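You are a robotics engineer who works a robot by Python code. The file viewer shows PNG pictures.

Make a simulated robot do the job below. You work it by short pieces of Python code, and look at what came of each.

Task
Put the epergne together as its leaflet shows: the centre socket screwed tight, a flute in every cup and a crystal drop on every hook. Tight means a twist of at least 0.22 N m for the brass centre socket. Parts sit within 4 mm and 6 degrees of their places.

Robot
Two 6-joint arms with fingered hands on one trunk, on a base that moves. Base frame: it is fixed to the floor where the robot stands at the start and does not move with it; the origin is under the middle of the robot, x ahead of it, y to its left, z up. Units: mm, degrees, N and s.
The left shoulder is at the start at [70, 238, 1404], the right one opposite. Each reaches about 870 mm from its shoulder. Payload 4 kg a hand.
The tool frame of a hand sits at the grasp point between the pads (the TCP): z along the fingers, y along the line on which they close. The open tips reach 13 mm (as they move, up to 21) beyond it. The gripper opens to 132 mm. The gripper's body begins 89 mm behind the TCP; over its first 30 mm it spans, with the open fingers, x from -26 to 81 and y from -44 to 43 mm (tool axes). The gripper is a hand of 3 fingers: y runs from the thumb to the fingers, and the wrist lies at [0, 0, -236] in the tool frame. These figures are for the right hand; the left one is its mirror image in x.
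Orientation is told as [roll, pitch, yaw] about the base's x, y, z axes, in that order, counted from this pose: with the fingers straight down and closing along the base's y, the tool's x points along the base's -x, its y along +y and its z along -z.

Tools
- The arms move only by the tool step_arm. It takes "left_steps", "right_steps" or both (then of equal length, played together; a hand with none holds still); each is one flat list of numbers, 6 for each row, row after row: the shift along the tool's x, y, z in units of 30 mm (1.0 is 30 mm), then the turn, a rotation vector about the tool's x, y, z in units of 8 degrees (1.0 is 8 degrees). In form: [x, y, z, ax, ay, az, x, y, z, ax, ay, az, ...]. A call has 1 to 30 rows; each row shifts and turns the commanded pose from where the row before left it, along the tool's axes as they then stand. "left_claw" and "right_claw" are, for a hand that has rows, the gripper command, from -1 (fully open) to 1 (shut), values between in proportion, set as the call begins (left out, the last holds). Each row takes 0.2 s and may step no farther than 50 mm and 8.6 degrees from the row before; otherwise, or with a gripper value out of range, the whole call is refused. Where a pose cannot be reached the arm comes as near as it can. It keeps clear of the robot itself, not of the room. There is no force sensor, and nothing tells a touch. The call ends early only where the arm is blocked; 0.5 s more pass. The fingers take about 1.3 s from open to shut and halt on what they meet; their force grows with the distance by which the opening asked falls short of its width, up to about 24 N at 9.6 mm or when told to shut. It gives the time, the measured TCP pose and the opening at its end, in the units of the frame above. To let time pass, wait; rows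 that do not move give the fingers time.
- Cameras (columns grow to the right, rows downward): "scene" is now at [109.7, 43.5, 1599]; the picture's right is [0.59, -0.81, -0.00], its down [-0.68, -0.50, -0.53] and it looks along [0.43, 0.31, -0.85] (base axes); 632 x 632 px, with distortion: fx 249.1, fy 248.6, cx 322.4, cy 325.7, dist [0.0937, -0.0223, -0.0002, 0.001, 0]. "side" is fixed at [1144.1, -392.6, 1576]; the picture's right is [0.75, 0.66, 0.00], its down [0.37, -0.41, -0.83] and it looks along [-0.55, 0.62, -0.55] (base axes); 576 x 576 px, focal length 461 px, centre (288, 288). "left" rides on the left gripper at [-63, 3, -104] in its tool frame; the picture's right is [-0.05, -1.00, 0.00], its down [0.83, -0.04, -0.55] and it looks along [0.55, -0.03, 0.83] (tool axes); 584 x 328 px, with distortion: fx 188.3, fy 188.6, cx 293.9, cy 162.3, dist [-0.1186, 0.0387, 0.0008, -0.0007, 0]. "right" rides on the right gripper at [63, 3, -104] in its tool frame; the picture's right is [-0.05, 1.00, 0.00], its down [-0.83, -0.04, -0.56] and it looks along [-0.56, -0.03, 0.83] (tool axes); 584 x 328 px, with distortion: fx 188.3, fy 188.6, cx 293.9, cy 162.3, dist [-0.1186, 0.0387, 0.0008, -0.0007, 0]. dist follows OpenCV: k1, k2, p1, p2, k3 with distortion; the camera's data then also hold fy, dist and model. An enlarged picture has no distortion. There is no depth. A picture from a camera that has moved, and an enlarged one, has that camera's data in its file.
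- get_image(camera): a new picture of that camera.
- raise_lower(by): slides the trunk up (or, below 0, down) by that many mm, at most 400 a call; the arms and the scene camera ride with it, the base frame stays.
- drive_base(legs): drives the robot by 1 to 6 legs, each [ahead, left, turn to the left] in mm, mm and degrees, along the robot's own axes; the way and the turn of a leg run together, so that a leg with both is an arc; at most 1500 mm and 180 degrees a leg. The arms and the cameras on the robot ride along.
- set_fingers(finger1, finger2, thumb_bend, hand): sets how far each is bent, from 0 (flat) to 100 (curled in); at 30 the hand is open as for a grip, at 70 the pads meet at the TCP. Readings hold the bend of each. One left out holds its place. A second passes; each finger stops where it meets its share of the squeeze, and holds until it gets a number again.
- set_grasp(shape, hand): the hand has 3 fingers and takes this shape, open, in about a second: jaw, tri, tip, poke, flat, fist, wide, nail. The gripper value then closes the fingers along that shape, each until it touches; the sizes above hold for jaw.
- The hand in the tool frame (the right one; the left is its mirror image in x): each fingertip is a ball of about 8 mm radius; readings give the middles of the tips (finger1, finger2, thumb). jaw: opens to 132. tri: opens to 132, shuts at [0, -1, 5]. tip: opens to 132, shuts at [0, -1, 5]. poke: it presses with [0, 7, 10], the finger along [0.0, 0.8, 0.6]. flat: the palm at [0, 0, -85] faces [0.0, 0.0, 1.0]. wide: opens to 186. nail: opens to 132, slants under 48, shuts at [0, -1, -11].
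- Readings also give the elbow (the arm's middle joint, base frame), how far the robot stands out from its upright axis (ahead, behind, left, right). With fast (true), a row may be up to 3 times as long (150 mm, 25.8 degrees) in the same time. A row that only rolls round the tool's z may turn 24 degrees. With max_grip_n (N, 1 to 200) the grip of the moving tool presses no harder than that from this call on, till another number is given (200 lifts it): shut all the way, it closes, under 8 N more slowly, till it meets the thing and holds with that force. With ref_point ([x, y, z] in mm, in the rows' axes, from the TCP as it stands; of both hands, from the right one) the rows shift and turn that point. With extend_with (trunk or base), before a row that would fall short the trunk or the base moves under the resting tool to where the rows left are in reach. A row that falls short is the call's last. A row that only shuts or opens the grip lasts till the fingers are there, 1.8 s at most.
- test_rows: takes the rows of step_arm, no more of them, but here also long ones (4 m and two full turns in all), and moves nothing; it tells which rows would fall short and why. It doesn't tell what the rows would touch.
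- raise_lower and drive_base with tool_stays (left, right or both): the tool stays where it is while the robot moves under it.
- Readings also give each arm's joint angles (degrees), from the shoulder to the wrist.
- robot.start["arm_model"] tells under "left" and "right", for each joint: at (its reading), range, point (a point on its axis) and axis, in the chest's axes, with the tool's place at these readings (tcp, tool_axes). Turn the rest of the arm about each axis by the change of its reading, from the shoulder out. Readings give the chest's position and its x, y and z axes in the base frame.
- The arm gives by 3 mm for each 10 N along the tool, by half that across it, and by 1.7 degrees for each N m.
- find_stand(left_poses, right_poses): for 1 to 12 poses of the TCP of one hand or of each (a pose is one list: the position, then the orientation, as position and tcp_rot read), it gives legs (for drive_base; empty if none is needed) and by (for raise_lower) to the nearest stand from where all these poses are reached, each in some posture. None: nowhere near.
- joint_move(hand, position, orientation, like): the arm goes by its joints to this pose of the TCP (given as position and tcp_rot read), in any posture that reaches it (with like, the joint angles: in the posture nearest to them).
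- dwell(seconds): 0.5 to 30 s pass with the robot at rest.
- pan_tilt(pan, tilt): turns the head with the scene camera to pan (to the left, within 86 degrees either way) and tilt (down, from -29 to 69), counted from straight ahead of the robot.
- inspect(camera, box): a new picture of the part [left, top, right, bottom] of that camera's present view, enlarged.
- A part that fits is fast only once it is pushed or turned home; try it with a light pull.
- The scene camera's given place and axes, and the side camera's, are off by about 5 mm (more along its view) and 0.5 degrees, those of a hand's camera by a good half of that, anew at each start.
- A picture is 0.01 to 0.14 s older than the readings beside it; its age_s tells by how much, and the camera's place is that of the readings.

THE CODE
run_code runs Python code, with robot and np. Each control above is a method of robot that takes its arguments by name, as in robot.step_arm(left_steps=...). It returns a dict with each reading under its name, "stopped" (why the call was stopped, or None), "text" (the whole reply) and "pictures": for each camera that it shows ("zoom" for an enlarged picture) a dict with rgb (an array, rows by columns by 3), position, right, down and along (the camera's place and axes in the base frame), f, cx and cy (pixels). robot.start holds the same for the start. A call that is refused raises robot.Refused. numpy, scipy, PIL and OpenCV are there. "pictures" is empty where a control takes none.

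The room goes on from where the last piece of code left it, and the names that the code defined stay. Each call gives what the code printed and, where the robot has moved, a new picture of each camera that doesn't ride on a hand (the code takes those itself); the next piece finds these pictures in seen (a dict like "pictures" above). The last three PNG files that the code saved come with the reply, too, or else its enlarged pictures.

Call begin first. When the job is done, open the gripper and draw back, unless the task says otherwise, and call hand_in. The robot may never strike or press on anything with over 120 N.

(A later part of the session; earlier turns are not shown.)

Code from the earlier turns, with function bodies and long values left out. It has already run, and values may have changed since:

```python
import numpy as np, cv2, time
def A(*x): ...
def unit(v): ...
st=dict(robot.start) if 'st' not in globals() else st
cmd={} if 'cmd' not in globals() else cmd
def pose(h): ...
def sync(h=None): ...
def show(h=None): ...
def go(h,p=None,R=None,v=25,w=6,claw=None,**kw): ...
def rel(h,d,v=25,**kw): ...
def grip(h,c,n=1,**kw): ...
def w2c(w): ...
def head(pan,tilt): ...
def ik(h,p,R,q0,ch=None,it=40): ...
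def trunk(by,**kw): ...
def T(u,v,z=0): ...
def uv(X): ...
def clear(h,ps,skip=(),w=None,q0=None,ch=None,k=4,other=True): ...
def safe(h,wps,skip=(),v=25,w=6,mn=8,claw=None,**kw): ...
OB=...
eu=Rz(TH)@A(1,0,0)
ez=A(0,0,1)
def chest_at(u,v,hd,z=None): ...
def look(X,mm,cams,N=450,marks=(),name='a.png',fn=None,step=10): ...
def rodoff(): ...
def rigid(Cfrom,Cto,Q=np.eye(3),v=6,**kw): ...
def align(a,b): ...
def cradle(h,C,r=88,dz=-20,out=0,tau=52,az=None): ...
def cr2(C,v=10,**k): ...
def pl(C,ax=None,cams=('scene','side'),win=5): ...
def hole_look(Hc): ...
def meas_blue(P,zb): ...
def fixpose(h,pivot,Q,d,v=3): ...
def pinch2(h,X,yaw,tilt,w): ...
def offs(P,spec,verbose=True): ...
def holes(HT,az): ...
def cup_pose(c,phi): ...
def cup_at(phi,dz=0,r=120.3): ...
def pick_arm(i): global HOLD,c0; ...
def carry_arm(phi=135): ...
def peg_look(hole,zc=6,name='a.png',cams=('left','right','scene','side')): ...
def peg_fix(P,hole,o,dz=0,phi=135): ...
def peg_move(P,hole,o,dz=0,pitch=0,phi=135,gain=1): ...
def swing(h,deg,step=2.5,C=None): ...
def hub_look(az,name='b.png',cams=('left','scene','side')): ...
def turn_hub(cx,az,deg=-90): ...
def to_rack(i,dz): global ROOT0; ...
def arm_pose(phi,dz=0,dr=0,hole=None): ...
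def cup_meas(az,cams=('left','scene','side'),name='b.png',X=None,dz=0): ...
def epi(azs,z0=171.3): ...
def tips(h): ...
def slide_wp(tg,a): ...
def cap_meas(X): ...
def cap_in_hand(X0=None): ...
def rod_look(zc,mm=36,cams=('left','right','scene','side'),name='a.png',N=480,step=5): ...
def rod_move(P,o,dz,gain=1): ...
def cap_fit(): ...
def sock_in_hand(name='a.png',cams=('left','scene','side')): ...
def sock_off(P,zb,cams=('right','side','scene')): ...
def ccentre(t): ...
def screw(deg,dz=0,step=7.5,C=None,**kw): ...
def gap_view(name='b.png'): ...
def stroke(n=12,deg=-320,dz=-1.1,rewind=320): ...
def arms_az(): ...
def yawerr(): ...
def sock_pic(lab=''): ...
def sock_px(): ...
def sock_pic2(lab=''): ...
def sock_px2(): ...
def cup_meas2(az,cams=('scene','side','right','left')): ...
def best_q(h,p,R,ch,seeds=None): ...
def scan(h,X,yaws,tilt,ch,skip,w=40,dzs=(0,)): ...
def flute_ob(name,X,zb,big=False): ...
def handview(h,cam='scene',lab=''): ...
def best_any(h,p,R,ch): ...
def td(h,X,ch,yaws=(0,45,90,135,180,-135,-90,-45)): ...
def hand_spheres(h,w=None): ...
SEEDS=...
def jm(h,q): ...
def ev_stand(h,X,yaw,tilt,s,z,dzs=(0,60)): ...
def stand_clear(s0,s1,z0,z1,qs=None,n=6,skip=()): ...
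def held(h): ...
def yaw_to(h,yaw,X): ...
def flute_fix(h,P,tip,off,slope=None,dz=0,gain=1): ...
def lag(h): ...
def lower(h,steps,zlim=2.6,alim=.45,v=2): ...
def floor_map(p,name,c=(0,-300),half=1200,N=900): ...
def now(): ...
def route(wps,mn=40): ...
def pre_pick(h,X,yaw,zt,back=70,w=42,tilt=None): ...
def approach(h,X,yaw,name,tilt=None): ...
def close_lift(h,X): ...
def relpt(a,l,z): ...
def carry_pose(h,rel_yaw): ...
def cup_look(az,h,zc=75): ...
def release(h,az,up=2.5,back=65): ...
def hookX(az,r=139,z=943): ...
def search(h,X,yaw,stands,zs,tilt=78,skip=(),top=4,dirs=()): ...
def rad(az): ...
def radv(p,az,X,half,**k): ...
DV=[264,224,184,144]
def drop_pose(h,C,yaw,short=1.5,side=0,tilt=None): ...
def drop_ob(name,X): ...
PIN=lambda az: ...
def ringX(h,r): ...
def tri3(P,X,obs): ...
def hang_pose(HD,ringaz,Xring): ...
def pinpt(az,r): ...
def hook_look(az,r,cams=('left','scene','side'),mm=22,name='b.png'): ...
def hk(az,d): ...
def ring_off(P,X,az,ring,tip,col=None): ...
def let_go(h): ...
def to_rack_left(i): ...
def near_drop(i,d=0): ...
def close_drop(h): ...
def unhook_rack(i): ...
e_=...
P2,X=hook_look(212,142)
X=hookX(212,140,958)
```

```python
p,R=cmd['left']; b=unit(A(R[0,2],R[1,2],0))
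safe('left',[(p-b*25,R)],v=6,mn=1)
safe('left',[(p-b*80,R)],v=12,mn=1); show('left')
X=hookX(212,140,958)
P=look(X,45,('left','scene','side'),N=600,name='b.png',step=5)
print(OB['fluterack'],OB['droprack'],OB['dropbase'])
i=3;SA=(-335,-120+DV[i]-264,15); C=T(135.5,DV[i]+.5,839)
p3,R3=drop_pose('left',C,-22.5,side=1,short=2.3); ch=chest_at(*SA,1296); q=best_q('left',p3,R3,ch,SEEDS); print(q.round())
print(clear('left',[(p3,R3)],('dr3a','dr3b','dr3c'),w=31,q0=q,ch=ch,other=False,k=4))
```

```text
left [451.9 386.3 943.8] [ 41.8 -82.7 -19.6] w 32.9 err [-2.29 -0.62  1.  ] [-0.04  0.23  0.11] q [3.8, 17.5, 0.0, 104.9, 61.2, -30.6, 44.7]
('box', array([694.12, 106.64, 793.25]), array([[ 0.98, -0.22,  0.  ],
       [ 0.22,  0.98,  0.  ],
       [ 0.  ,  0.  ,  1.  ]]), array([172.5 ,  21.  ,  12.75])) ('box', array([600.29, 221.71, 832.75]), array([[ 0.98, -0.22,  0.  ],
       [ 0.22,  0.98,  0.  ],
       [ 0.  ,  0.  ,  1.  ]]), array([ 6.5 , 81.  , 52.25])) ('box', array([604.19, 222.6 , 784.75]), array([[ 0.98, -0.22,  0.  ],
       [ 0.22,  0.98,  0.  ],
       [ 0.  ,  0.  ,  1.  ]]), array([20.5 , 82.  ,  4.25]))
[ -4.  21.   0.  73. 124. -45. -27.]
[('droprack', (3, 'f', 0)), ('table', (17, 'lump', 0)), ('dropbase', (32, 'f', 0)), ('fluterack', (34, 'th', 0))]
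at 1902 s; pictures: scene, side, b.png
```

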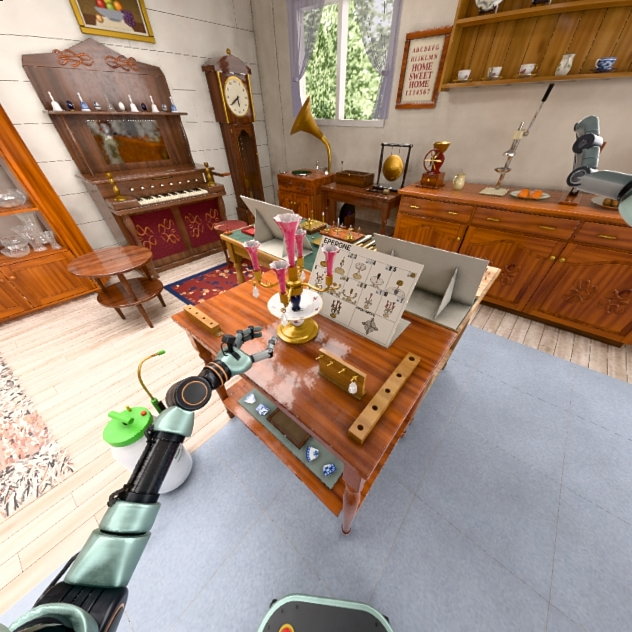

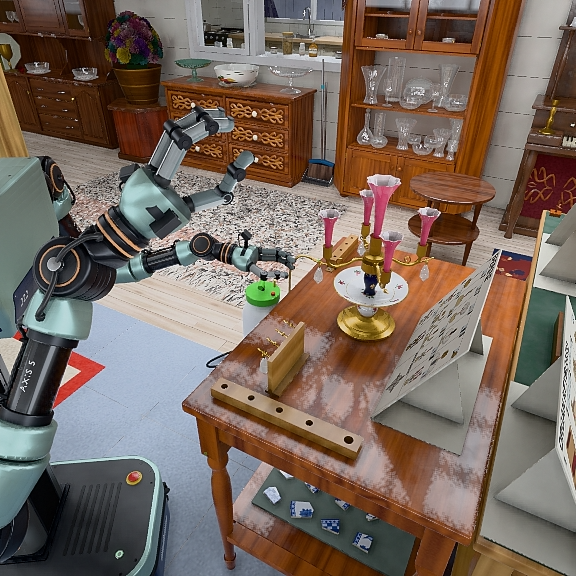

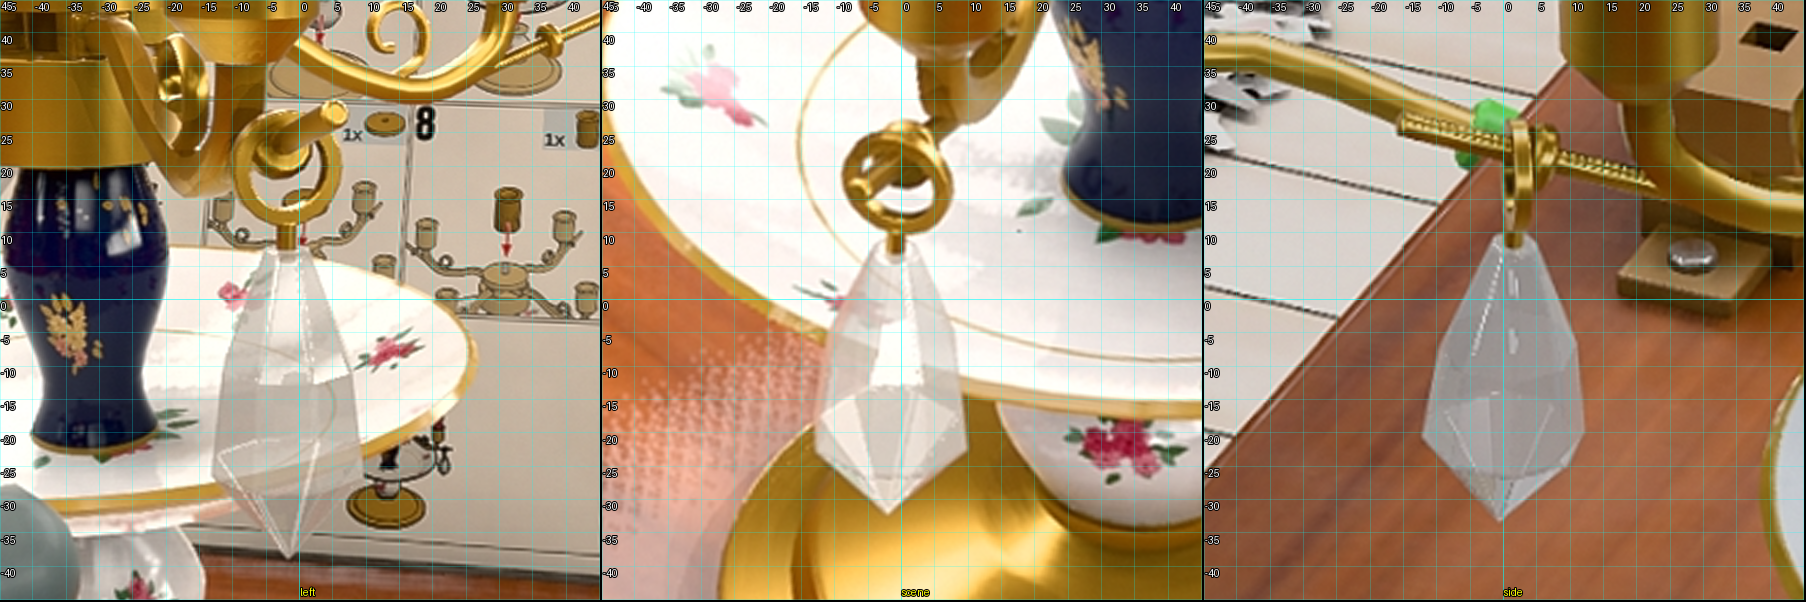

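```python
p,R=cmd['left']; b=unit(A(R[0,2],R[1,2],0))
safe('left',[(p-b*30,R)],v=12,mn=30)
print(stand_clear(now(),now(),1200,1296))
trunk(1296-st['chest position'][2])
P,X=to_rack_left(3)
```

```text
{'left': ('E2h', (93, 'f', 0)), 'right': ('table', (458, 'upper', 0))}
left q [-17.  34.   0.  89. 137. -39. -26.] err 0.0 margin 26.8 jump 11.1 [('E2h', (103, 'th', 0)), ('hd212c', (112, 'f', 0)), ('fl212_2', (114, 'f', 0)), ('E2cup', (117, 'f', 0))]
None [212.7, -322.4, 27.7]
stand [-337.  -240.7   14.9]
left [523.2 170.1 839.5] [ 38.5 -82.2 -48.6] w 29.6 err [-0.07  0.08 -0.21] [-0.11  0.12 -0.13] q [-12.8, 28.3, 0.0, 77.8, 135.7, -45.4, -32.1]
at 1914 s; pictures: scene, side, b.png
```

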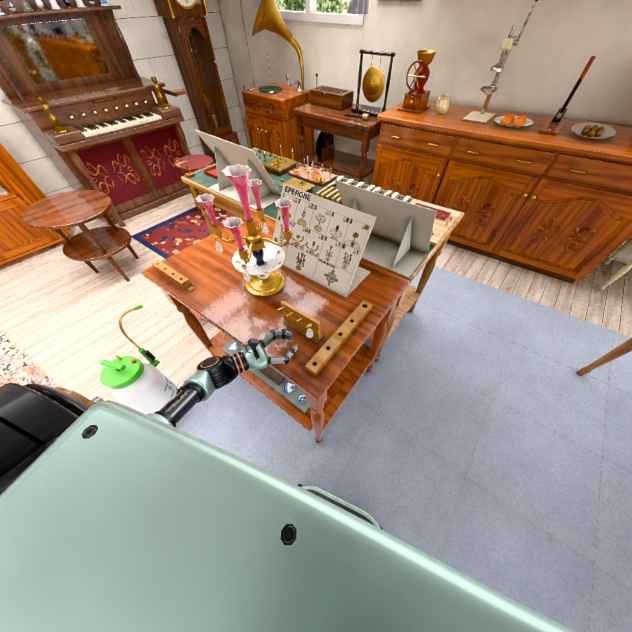

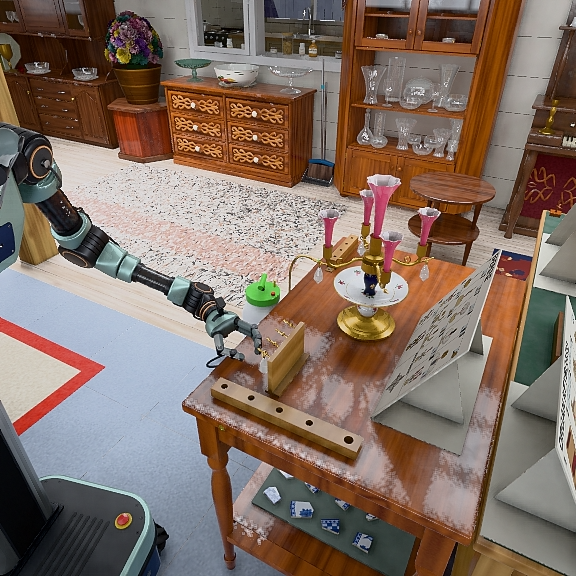

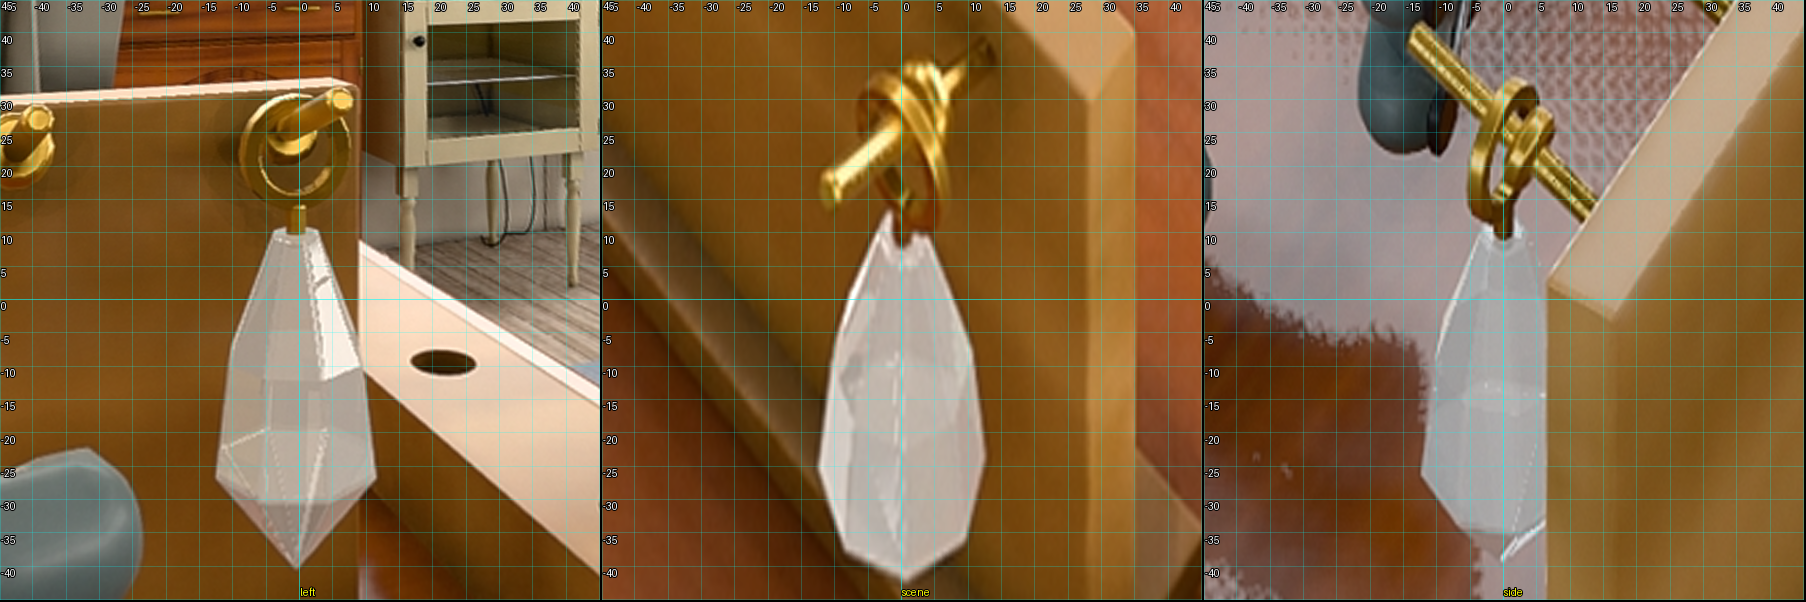

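```python
C,p,R,b=near_drop(3)
```

```text
left [567.8 160.4 839.9] [ 38.8 -82.4 -48.9] w 29.7 err [ 0.96 -2.18  0.1 ] [-0.23 -0.05 -0.13] q [-6.7, 23.2, 0.0, 75.2, 127.2, -44.6, -27.9]
at 1916 s; pictures: scene, side, a.png
```

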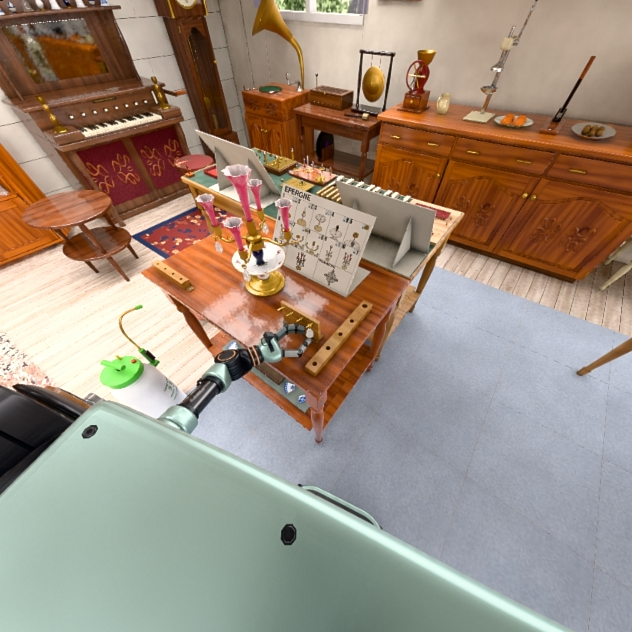

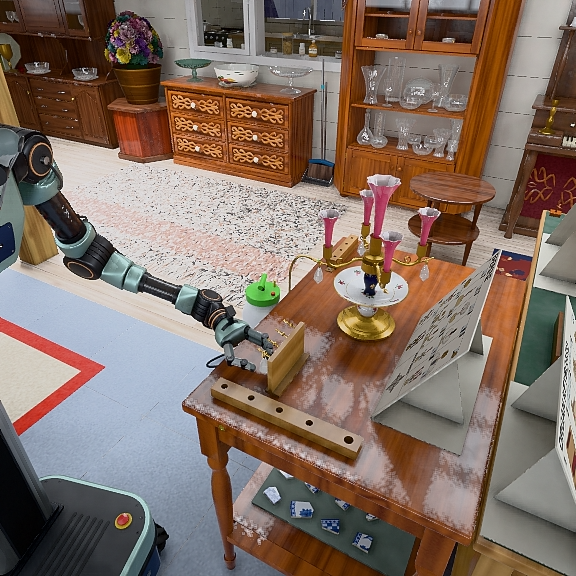

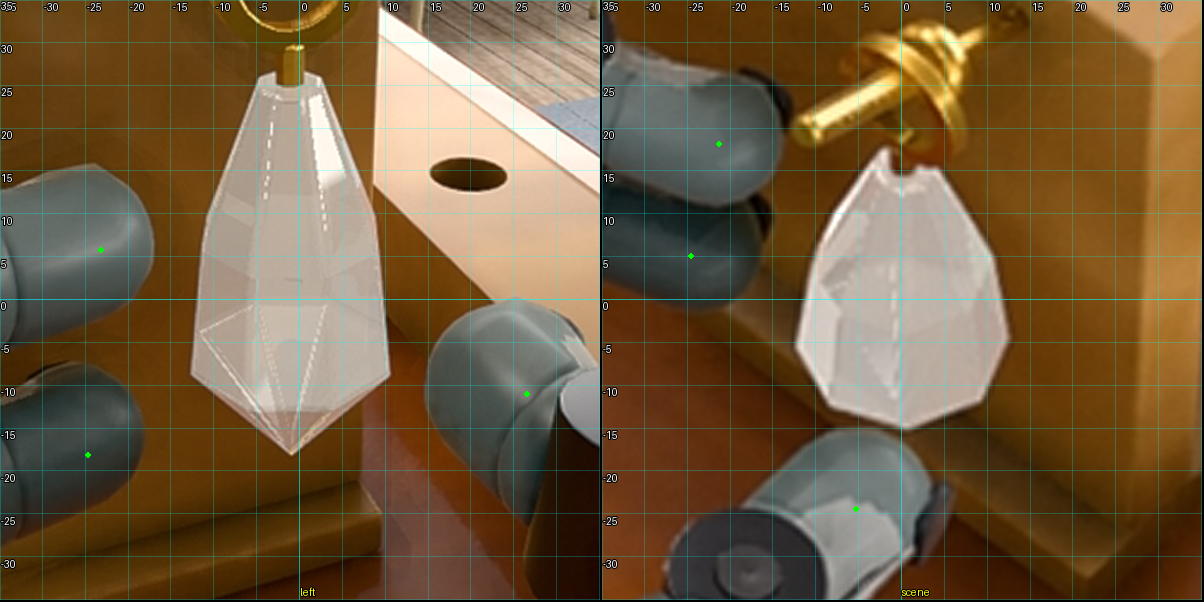

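```python
go('left',p+R[:,1]*0.3-b*.7,R,v=3); show('left')
P=look(C,35,('left','scene'),N=600,name='a.png',marks=list(tips('left')),step=5)
```

```text
left [583.3 159.4 839.6] [ 38.5 -82.2 -48.5] w 29.7 err [ 2.31 -1.06 -0.22] [-0.11  0.12 -0.03] q [-4.7, 21.6, 0.0, 74.1, 124.5, -44.4, -26.7]
at 1917 s; pictures: scene, side, a.png
```

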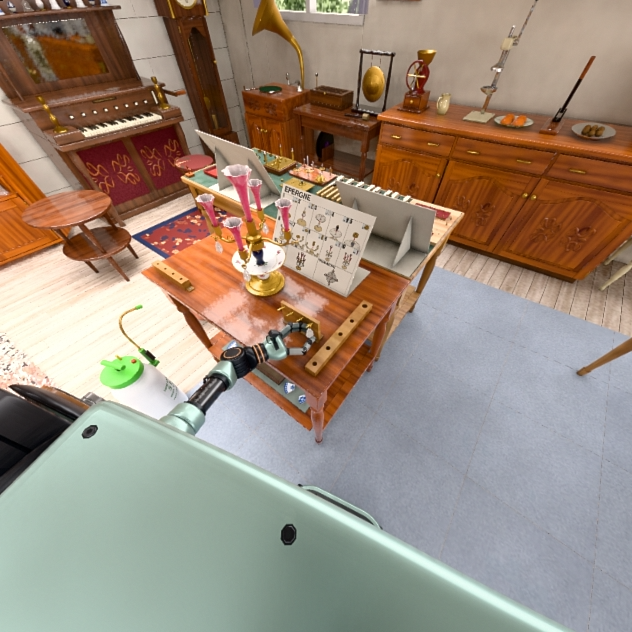

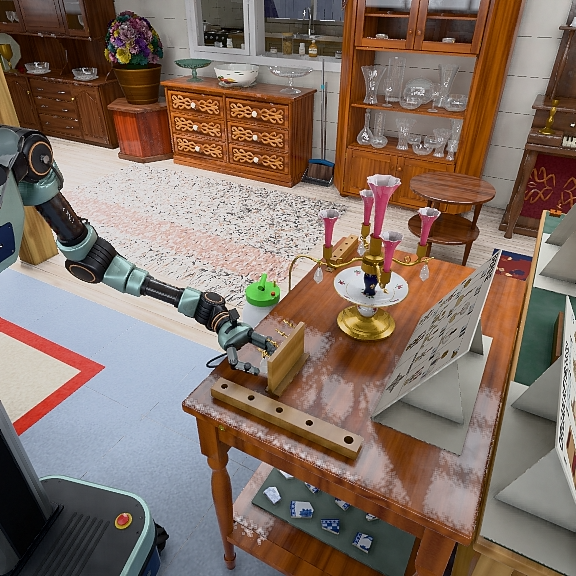

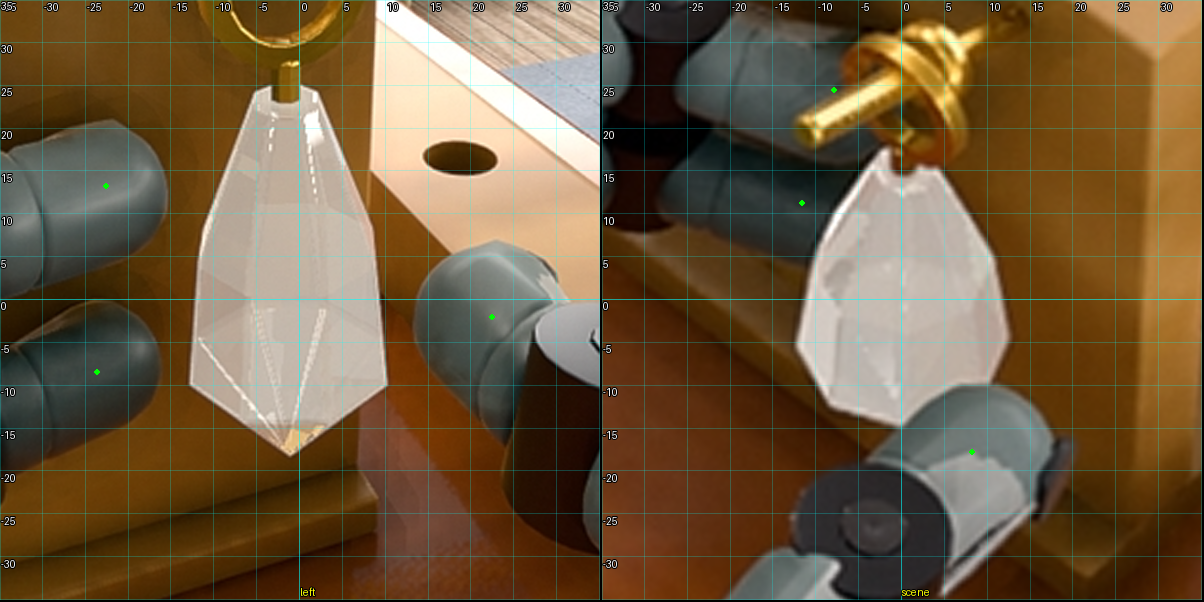

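```python
rel('left',-b*1.8+R[:,1]*.6,v=2); show('left')
P=look(C,35,('left','scene'),N=600,name='a.png',marks=list(tips('left')),step=5)
```

```text
left [580.4 160.3 840.1] [ 38.5 -82.2 -48.6] w 29.7 err [ 1.08 -1.05  0.22] [-0.11  0.12 -0.13] q [-5.0, 22.0, 0.0, 74.2, 125.0, -44.5, -26.9]
at 1918 s; pictures: scene, side, a.png
```

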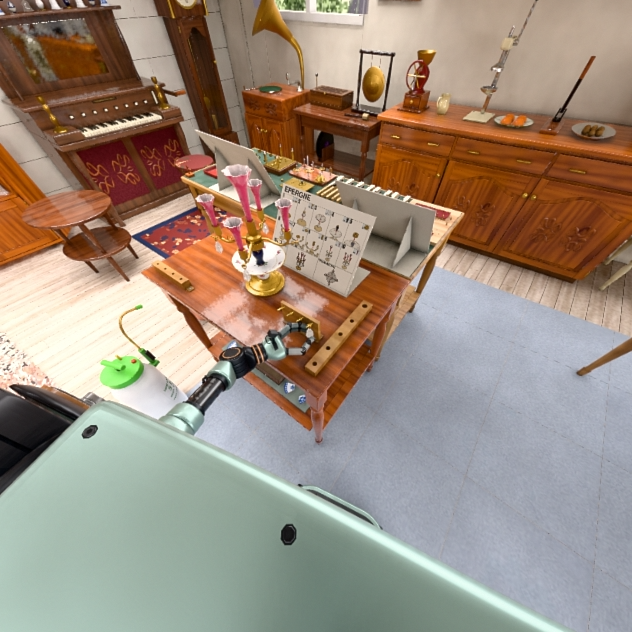

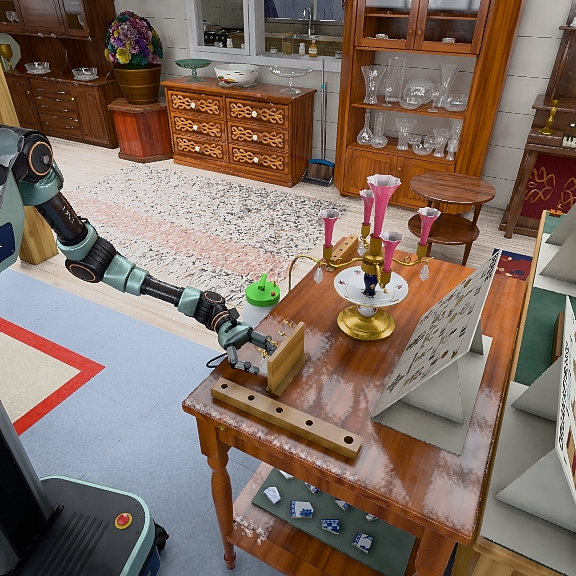

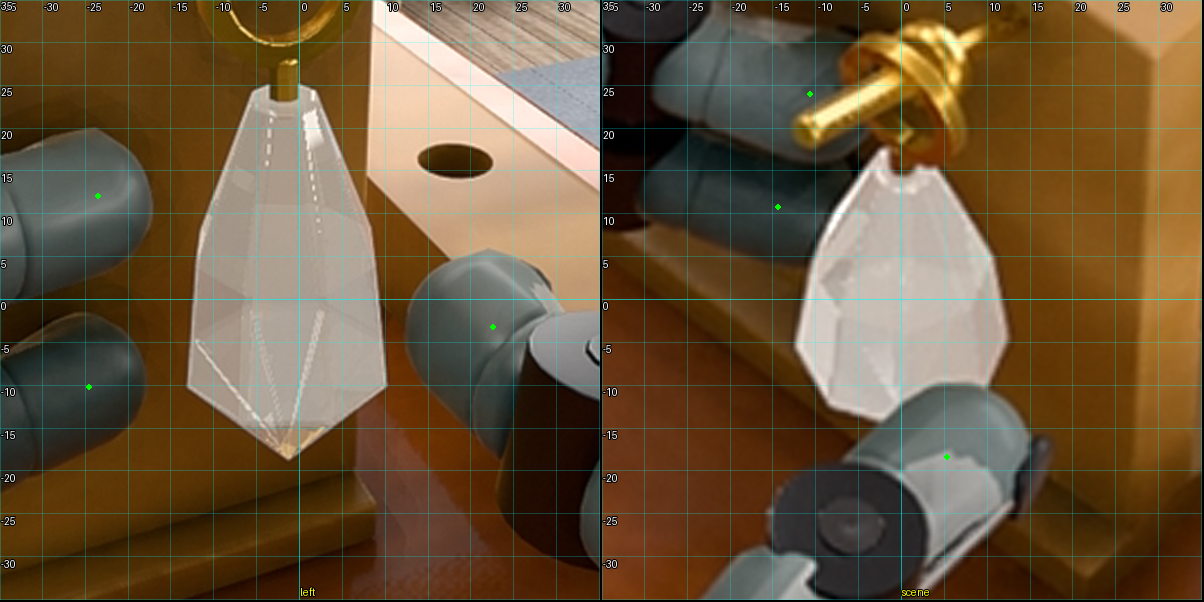

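```python
close_drop('left')
P=look(C+ez*12,42,('left','scene'),N=600,name='a.png',marks=list(tips('left')),step=5)
```

```text
18.5 [[-13.0, 16.2, 4.1], [12.1, 16.7, 4.7], [-0.3, -18.3, 4.6]]
17.9 [[-12.2, 15.0, 4.9], [12.1, 16.7, 4.7], [0.8, -17.3, 4.1]]
left [580.5 160.2 840. ] [ 38.5 -82.2 -48.6] w 17.9 err [ 1.18 -1.15  0.12] [-0.11  0.12 -0.13] q [-4.9, 21.9, 0.0, 74.2, 125.0, -44.5, -26.9]
at 1921 s; pictures: scene, side, a.png
```

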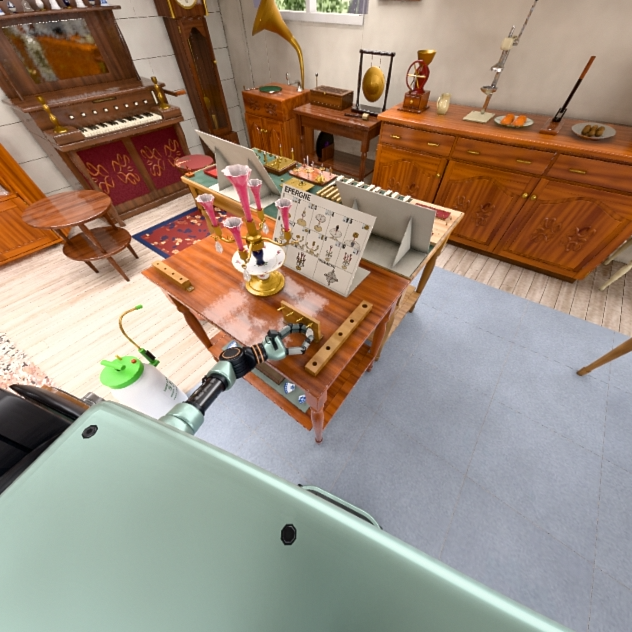

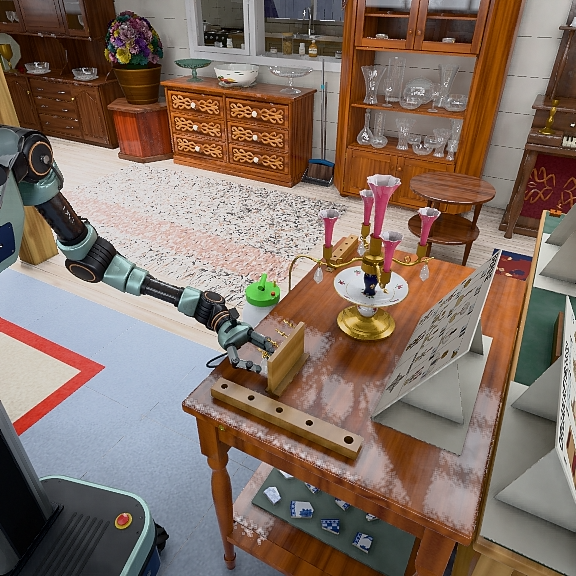

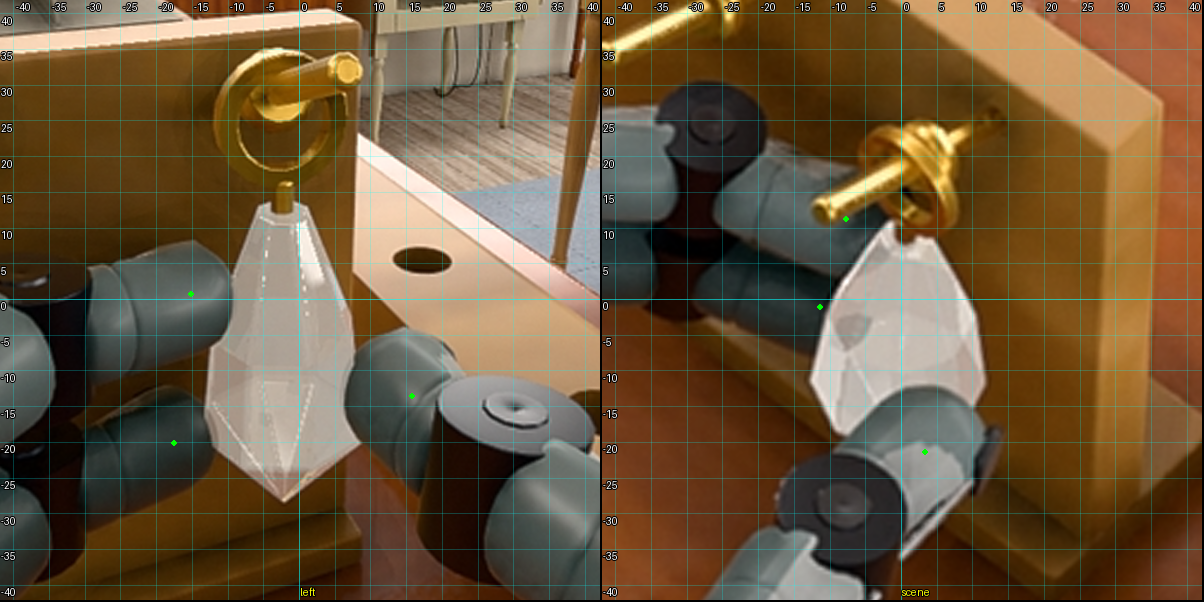

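```python
grip('left',1,2,max_grip_n=2); grip('left',w2c(23),4); grip('left',w2c(30),4); robot.dwell(seconds=2)
rel('left',b*1.3-R[:,1]*.2,v=2); show('left')
P=look(C,35,('left','scene'),N=600,name='a.png',marks=list(tips('left')),step=5)
```

```text
left [580.4 160.1 840.2] [ 38.5 -82.2 -48.7] w 28.6 err [-0.17 -0.84  0.34] [-0.11  0.12 -0.23] q [-4.7, 21.8, 0.0, 74.0, 124.7, -44.5, -26.8]
at 1927 s; pictures: scene, side, a.png
```

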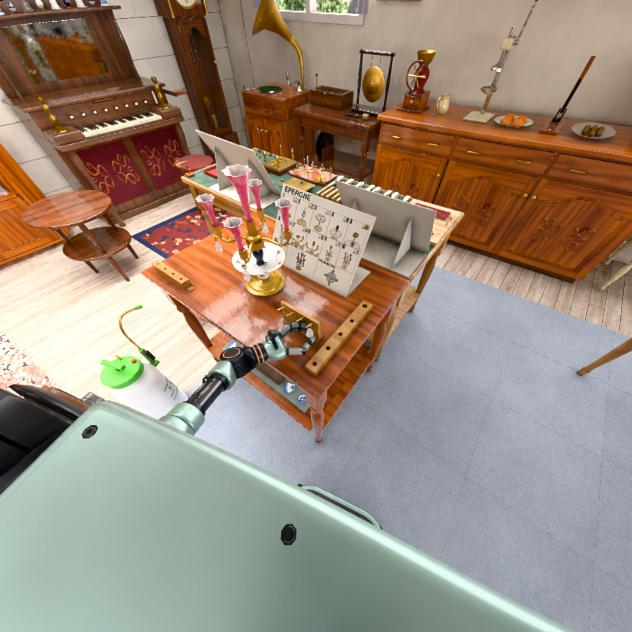

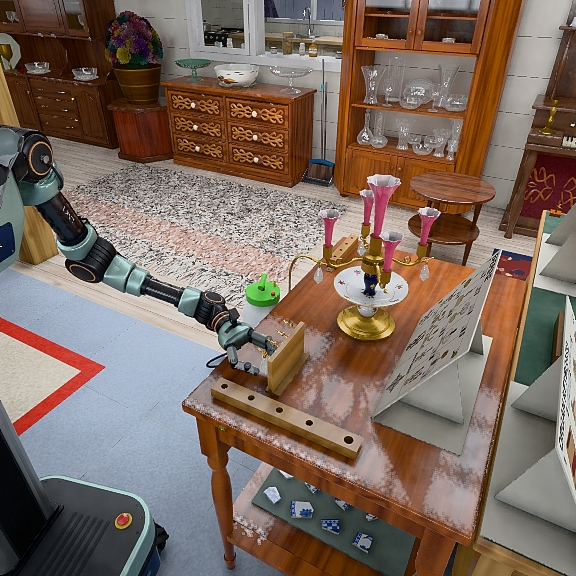

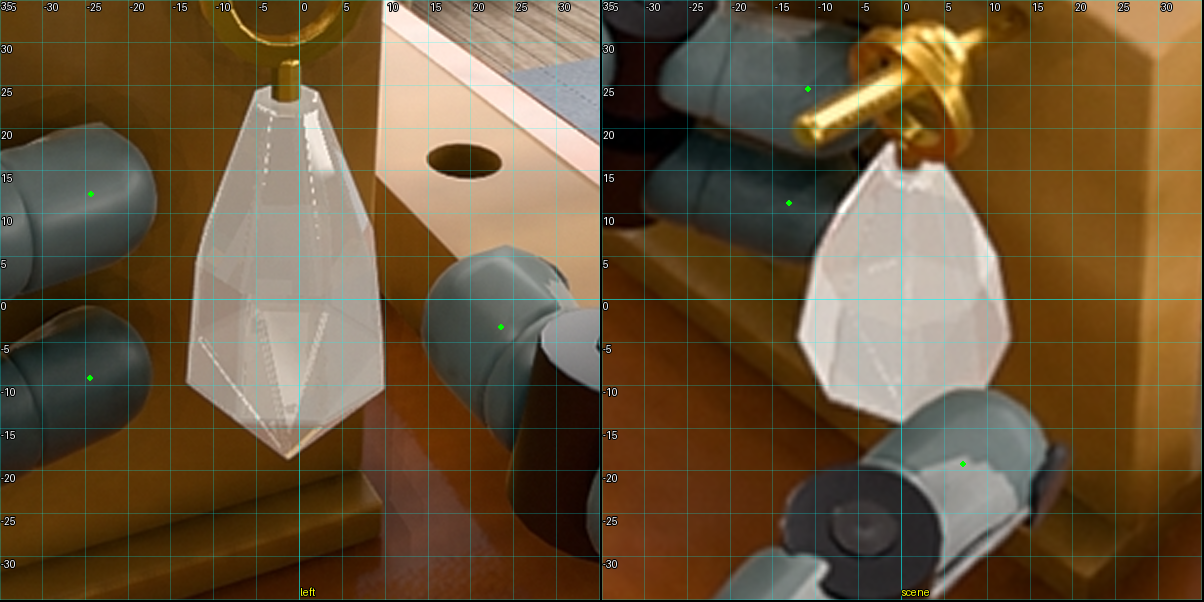

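```python
rel('left',b*.7+R[:,1]*.2,v=2)
close_drop('left')
P=look(C+ez*12,42,('left','scene'),N=600,name='a.png',marks=list(tips('left')),step=5)
```

```text
14.6 [[-12.2, 15.3, 5.1], [11.5, 16.8, 5.9], [0.6, -16.8, 5.6]]
14.4 [[-12.2, 15.3, 5.1], [11.5, 16.8, 5.9], [0.6, -16.8, 5.6]]
left [580.8 159.6 840.2] [ 38.5 -82.3 -48.6] w 14.4 err [-0.5  -1.42  0.32] [-0.18  0.05 -0.13] q [-4.7, 21.7, 0.0, 74.1, 124.6, -44.4, -26.7]
at 1930 s; pictures: scene, side, a.png
```

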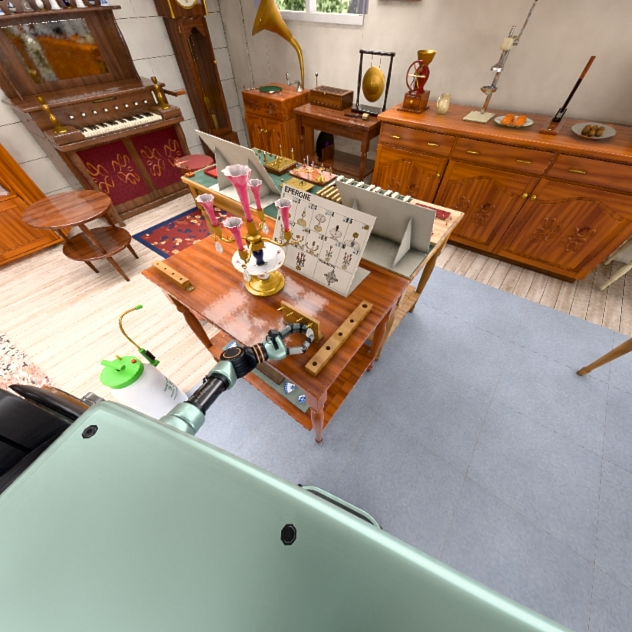

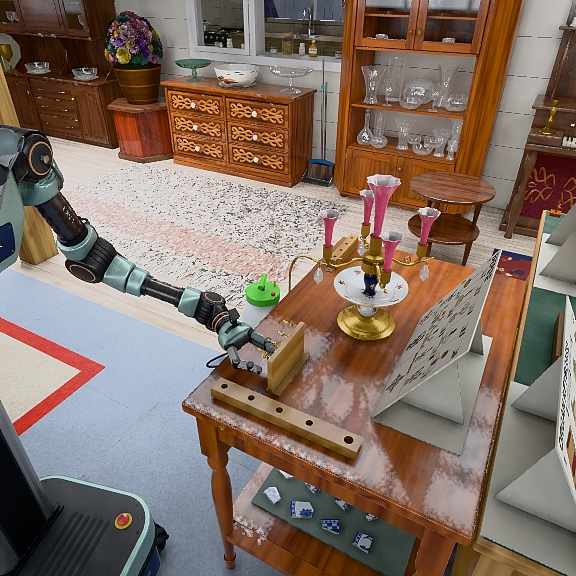

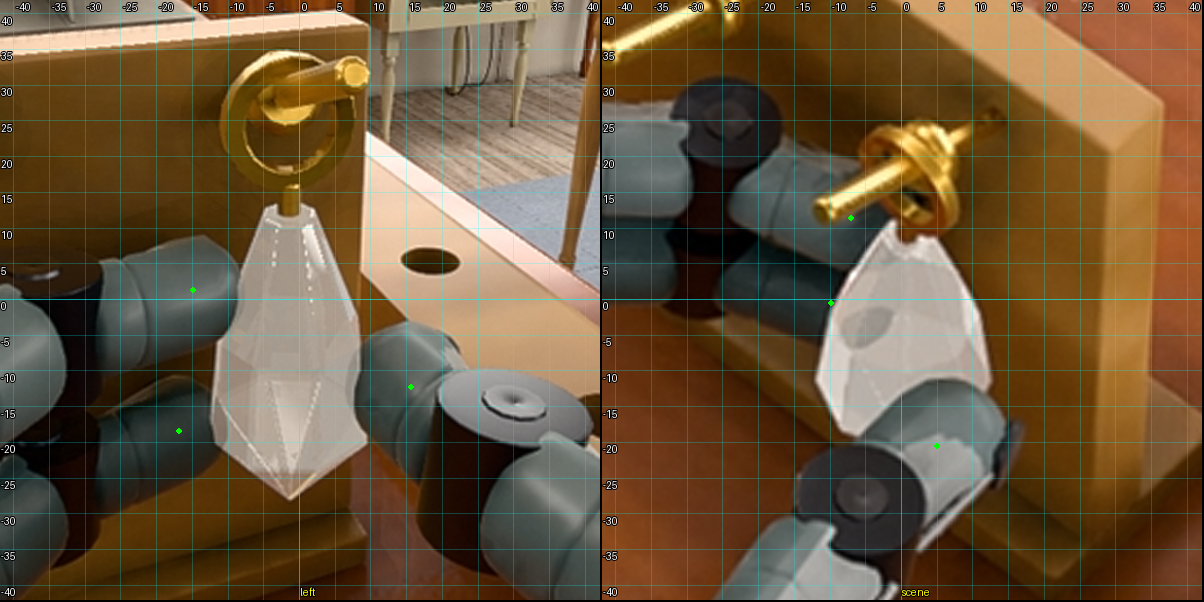

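```python
P,P2,X=unhook_rack(3)
```

```text
left [536.  149.5 926.4] [ 38.2 -82.2 -48.2] w 14.3 err [-1.32 -1.53  0.13] [-0.13  0.15 -0.02] q [-19.2, 35.4, 0.0, 99.4, 131.0, -32.0, -17.0]
at 1935 s; pictures: scene, side, a.png, b.png
```

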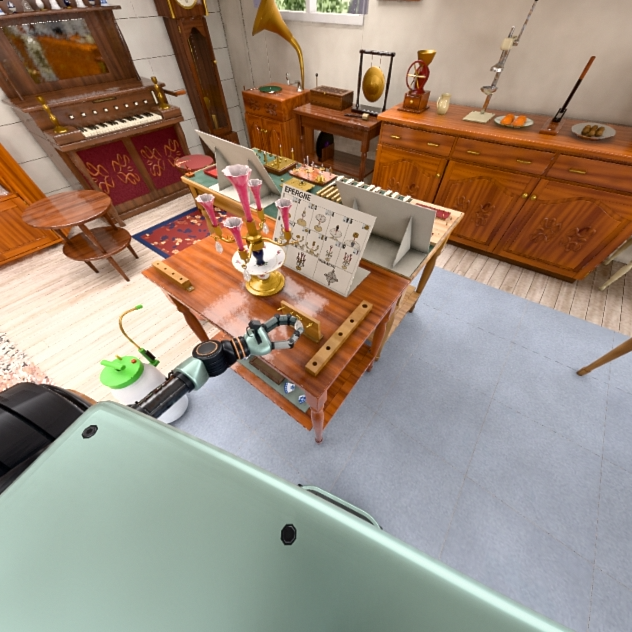

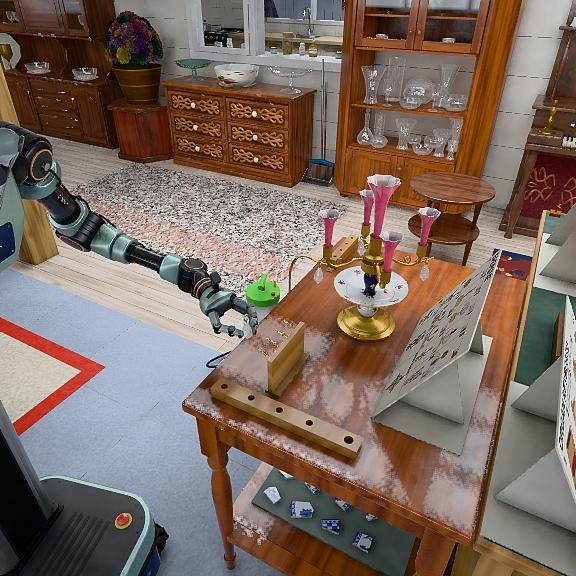

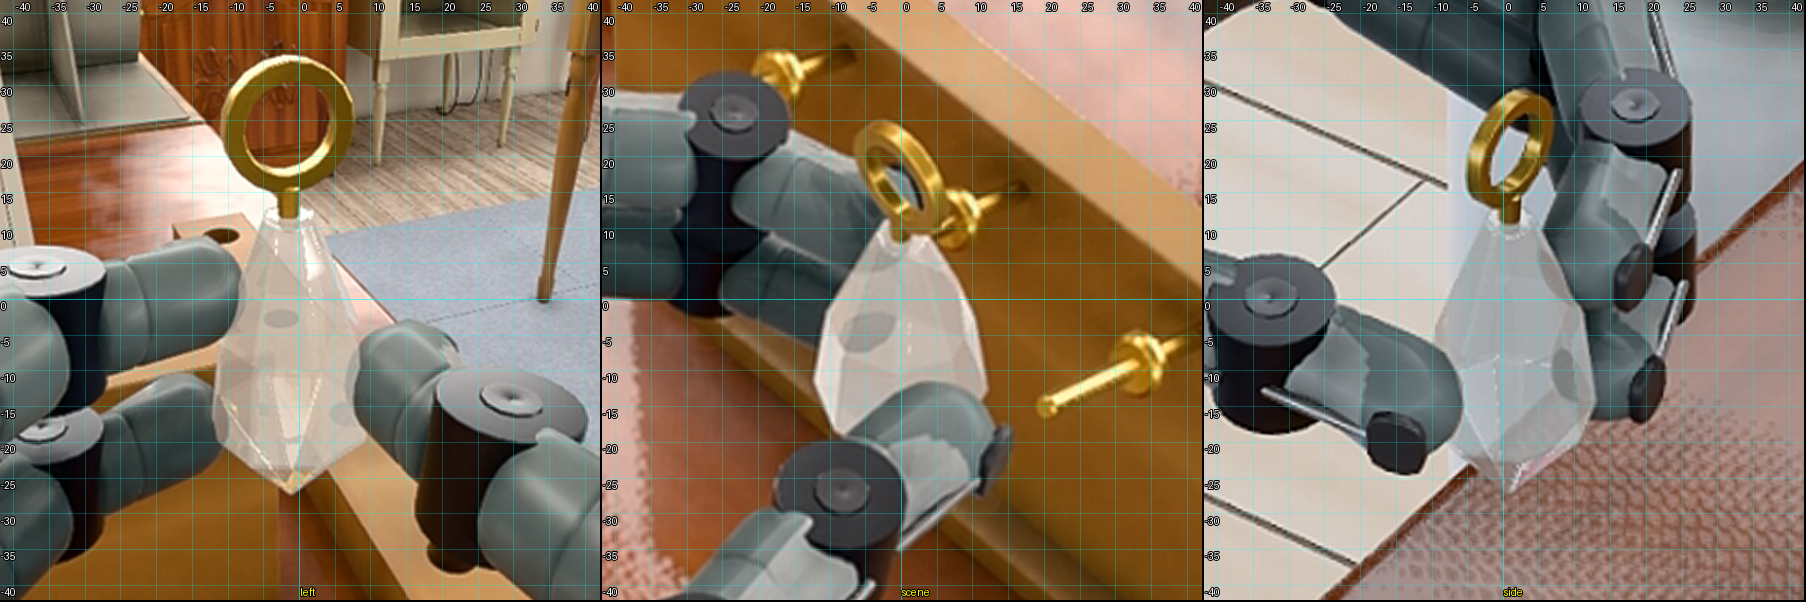

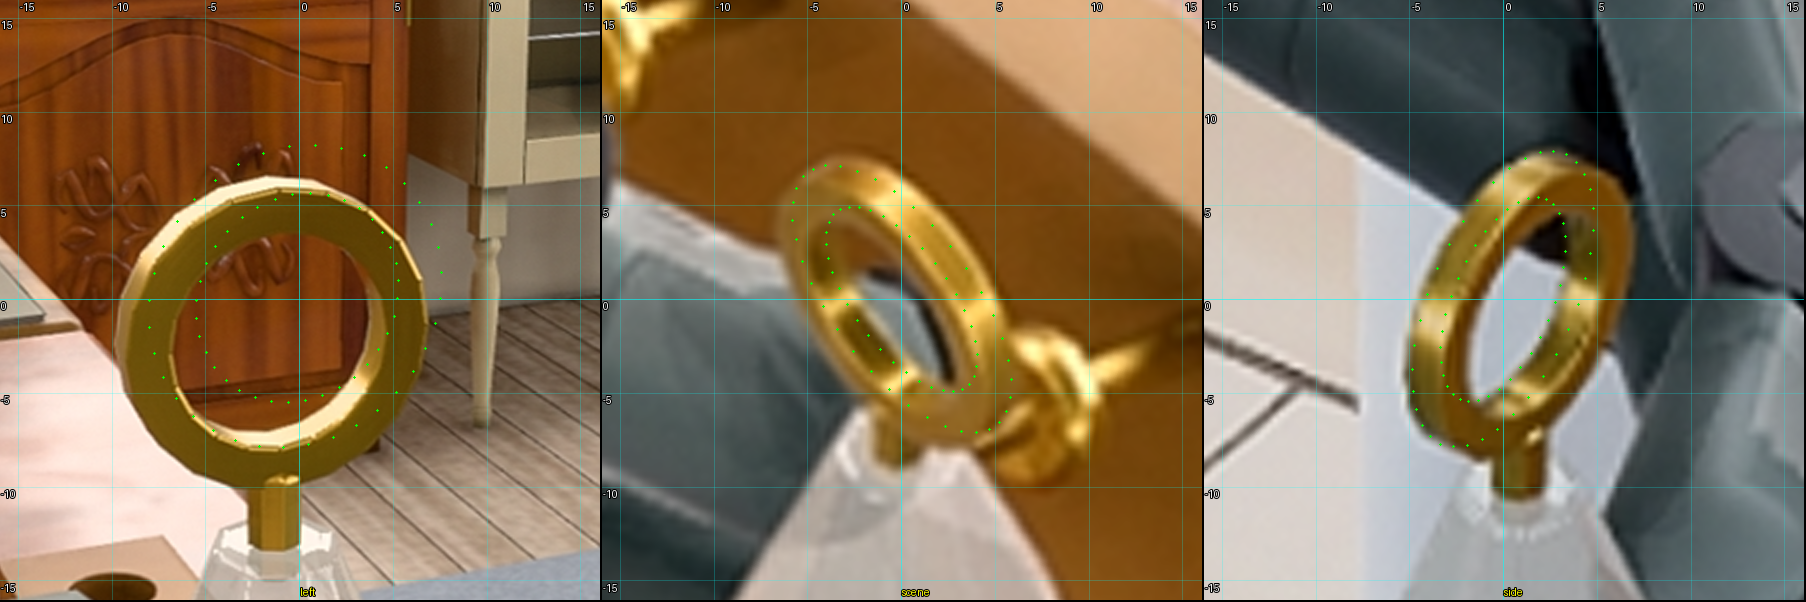

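```python
Xr,res=tri3(P2,X,dict(left=(-1.5,-1.7),scene=(-.3,-.1),side=(.9,-.3))); print(res)
p,R=pose('left')
HD=dict(h='left',ring=R.T@(Xr-p),ax=R.T@eu,up=R.T@ez); print(HD)
pp,RR=hang_pose(HD,302+180,pinpt(302,166)); print(uv(pp))
pe,_=hang_pose(HD,302+180,pinpt(302,140))
print(st['stands out'])
out=[]
for u in (300,450,600,720):
 for v in (-300,-360):
  for hd in (50,65,80,90,100):
   for z in (1150,1200):
    s=(u,v,hd); ch=chest_at(*s,z); q=best_q('left',pp,RR,ch,SEEDS[:4])
    if q is None: continue
    q1,e1=ik('left',pe,RR,q,ch); q2,e2=ik('left',pp+rad(302)*60,RR,q,ch)
    m=min(jm('left',q),jm('left',q1) if e1<1 else -99,jm('left',q2) if e2<1 else -99)
    out.append((round(m),s,z,q.round()))
out.sort(key=lambda o:-o[0])
for o in out[:25]: print(o)
```

```text
[0.3 0.4 0.4]
{'h': 'left', 'ring': array([-36.81,   4.71,   3.97]), 'ax': array([-0.07,  0.39,  0.92]), 'up': array([-0.99,  0.08, -0.11])}
[351.12 334.09 956.14]
[560.0, 270.0, 492.0, 574.0]
(27, (720, -360, 90), 1150, array([ 14.,  20.,   0., 104.,  -4., -36., 108.]))
(22, (720, -300, 90), 1200, array([ -0.,  23.,   0., 111., -12., -30., 120.]))
(20, (720, -360, 80), 1150, array([ -2.,  46.,   0., 111., -15., -40., 146.]))
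(20, (720, -360, 80), 1200, array([ -3.,  40.,   0., 106., -23., -33., 148.]))
(19, (720, -360, 90), 1200, array([ 11.,  18.,   0.,  98.,  -8., -28., 111.]))
(17, (720, -300, 90), 1150, array([  3.,  27.,   0., 116.,  -7., -39., 118.]))
(13, (600, -360, 80), 1150, array([  7.,  14.,   0., 115., -23., -45., 118.]))
(13, (600, -360, 80), 1200, array([  3.,  12.,   0., 109., -29., -37., 124.]))
(10, (600, -300, 80), 1200, array([ -7.,  13.,   0., 121., -31., -39., 126.]))
(9, (600, -300, 80), 1150, array([ -3.,  15.,   0., 126., -25., -47., 120.]))
(9, (720, -300, 100), 1200, array([  9.,   4.,   0., 103.,   3., -28.,  86.]))
(8, (720, -300, 100), 1150, array([ 13.,   4.,   0., 108.,   3., -37.,  87.]))
(7, (720, -360, 100), 1200, array([ 20.,   1.,   0.,  89.,   3., -25.,  84.]))
(6, (720, -360, 100), 1150, array([ 22.,   2.,   0.,  94.,   2., -33.,  85.]))
(3, (450, -300, 50), 1200, array([-27.,  33.,   0., 134., -50., -74., 162.]))
(2, (450, -360, 50), 1200, array([-19.,  40.,   0., 125., -43., -73., 165.]))
(2, (720, -300, 80), 1200, array([-18.,  51.,   0., 117., -32., -41., 168.]))
(0, (450, -360, 50), 1150, array([-18.,  52.,   0., 131., -33., -82., 165.]))
(0, (600, -360, 65), 1200, array([-19.,  51.,   0., 119., -35., -57., 171.]))
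(-99, (300, -360, 50), 1150, array([  6.,  -2.,   0., 117., -61., -60., 131.]))
(-99, (300, -360, 50), 1200, array([  2.,  -2.,   0., 111., -66., -56., 141.]))
(-99, (450, -300, 50), 1150, array([-25.,  45.,   0., 140., -41., -85., 161.]))
(-99, (450, -300, 65), 1150, array([ -7.,  -5.,   0., 131., -48., -49., 119.]))
(-99, (450, -300, 65), 1200, array([-11.,  -4.,   0., 124., -54., -43., 130.]))
(-99, (450, -360, 65), 1150, array([  3.,   4.,   0., 121., -44., -53., 124.]))
at 1935 s; pictures: none, as the robot has not moved
```

```python
from PIL import Image
ims=[]
for pan,tilt in ((-35,45),(-85,45)):
    head(pan,tilt); r=robot.get_image(camera='scene'); pc=r['pictures']['scene']
    ims.append(pc)
print(st['right_elbow'],st['right_position'],st['chest position'])
import cv2
def prj(pc,X):
    d=np.array(X)-np.array(pc['position']); v=A(d@np.array(pc['right']),d@np.array(pc['down']),d@np.array(pc['along']))
    if v[2]<=50: return None
    x,y=v[0]/v[2],v[1]/v[2]; r2=x*x+y*y
    if r2>2.6: return None
    k=1+.0937*r2-.0223*r2*r2
    return int(322.4+249.1*x*k),int(325.7+248.6*y*k)
outs=[]
for pc in ims:
    im=np.ascontiguousarray(pc['rgb']).copy()
    for u in range(-900,1500,300):
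        for v in range(-1200,301,300):
            q=prj(pc,T(u,v,0))
            if q: cv2.circle(im,q,2,(255,0,0),-1); cv2.putText(im,f'{u//100},{v//100}',q,cv2.FONT_HERSHEY_SIMPLEX,.33,(200,0,0),1)
    outs.append(cv2.resize(im,None,fx=1.4,fy=1.4))
Image.fromarray(np.hstack(outs)).save('a.png')
```

```text
[621.5, -665.7, 1152.9] [803.8, -313.0, 1514.1] [216.7, -320.4, 1295.9]
at 1938 s; pictures: scene, side, a.png
```

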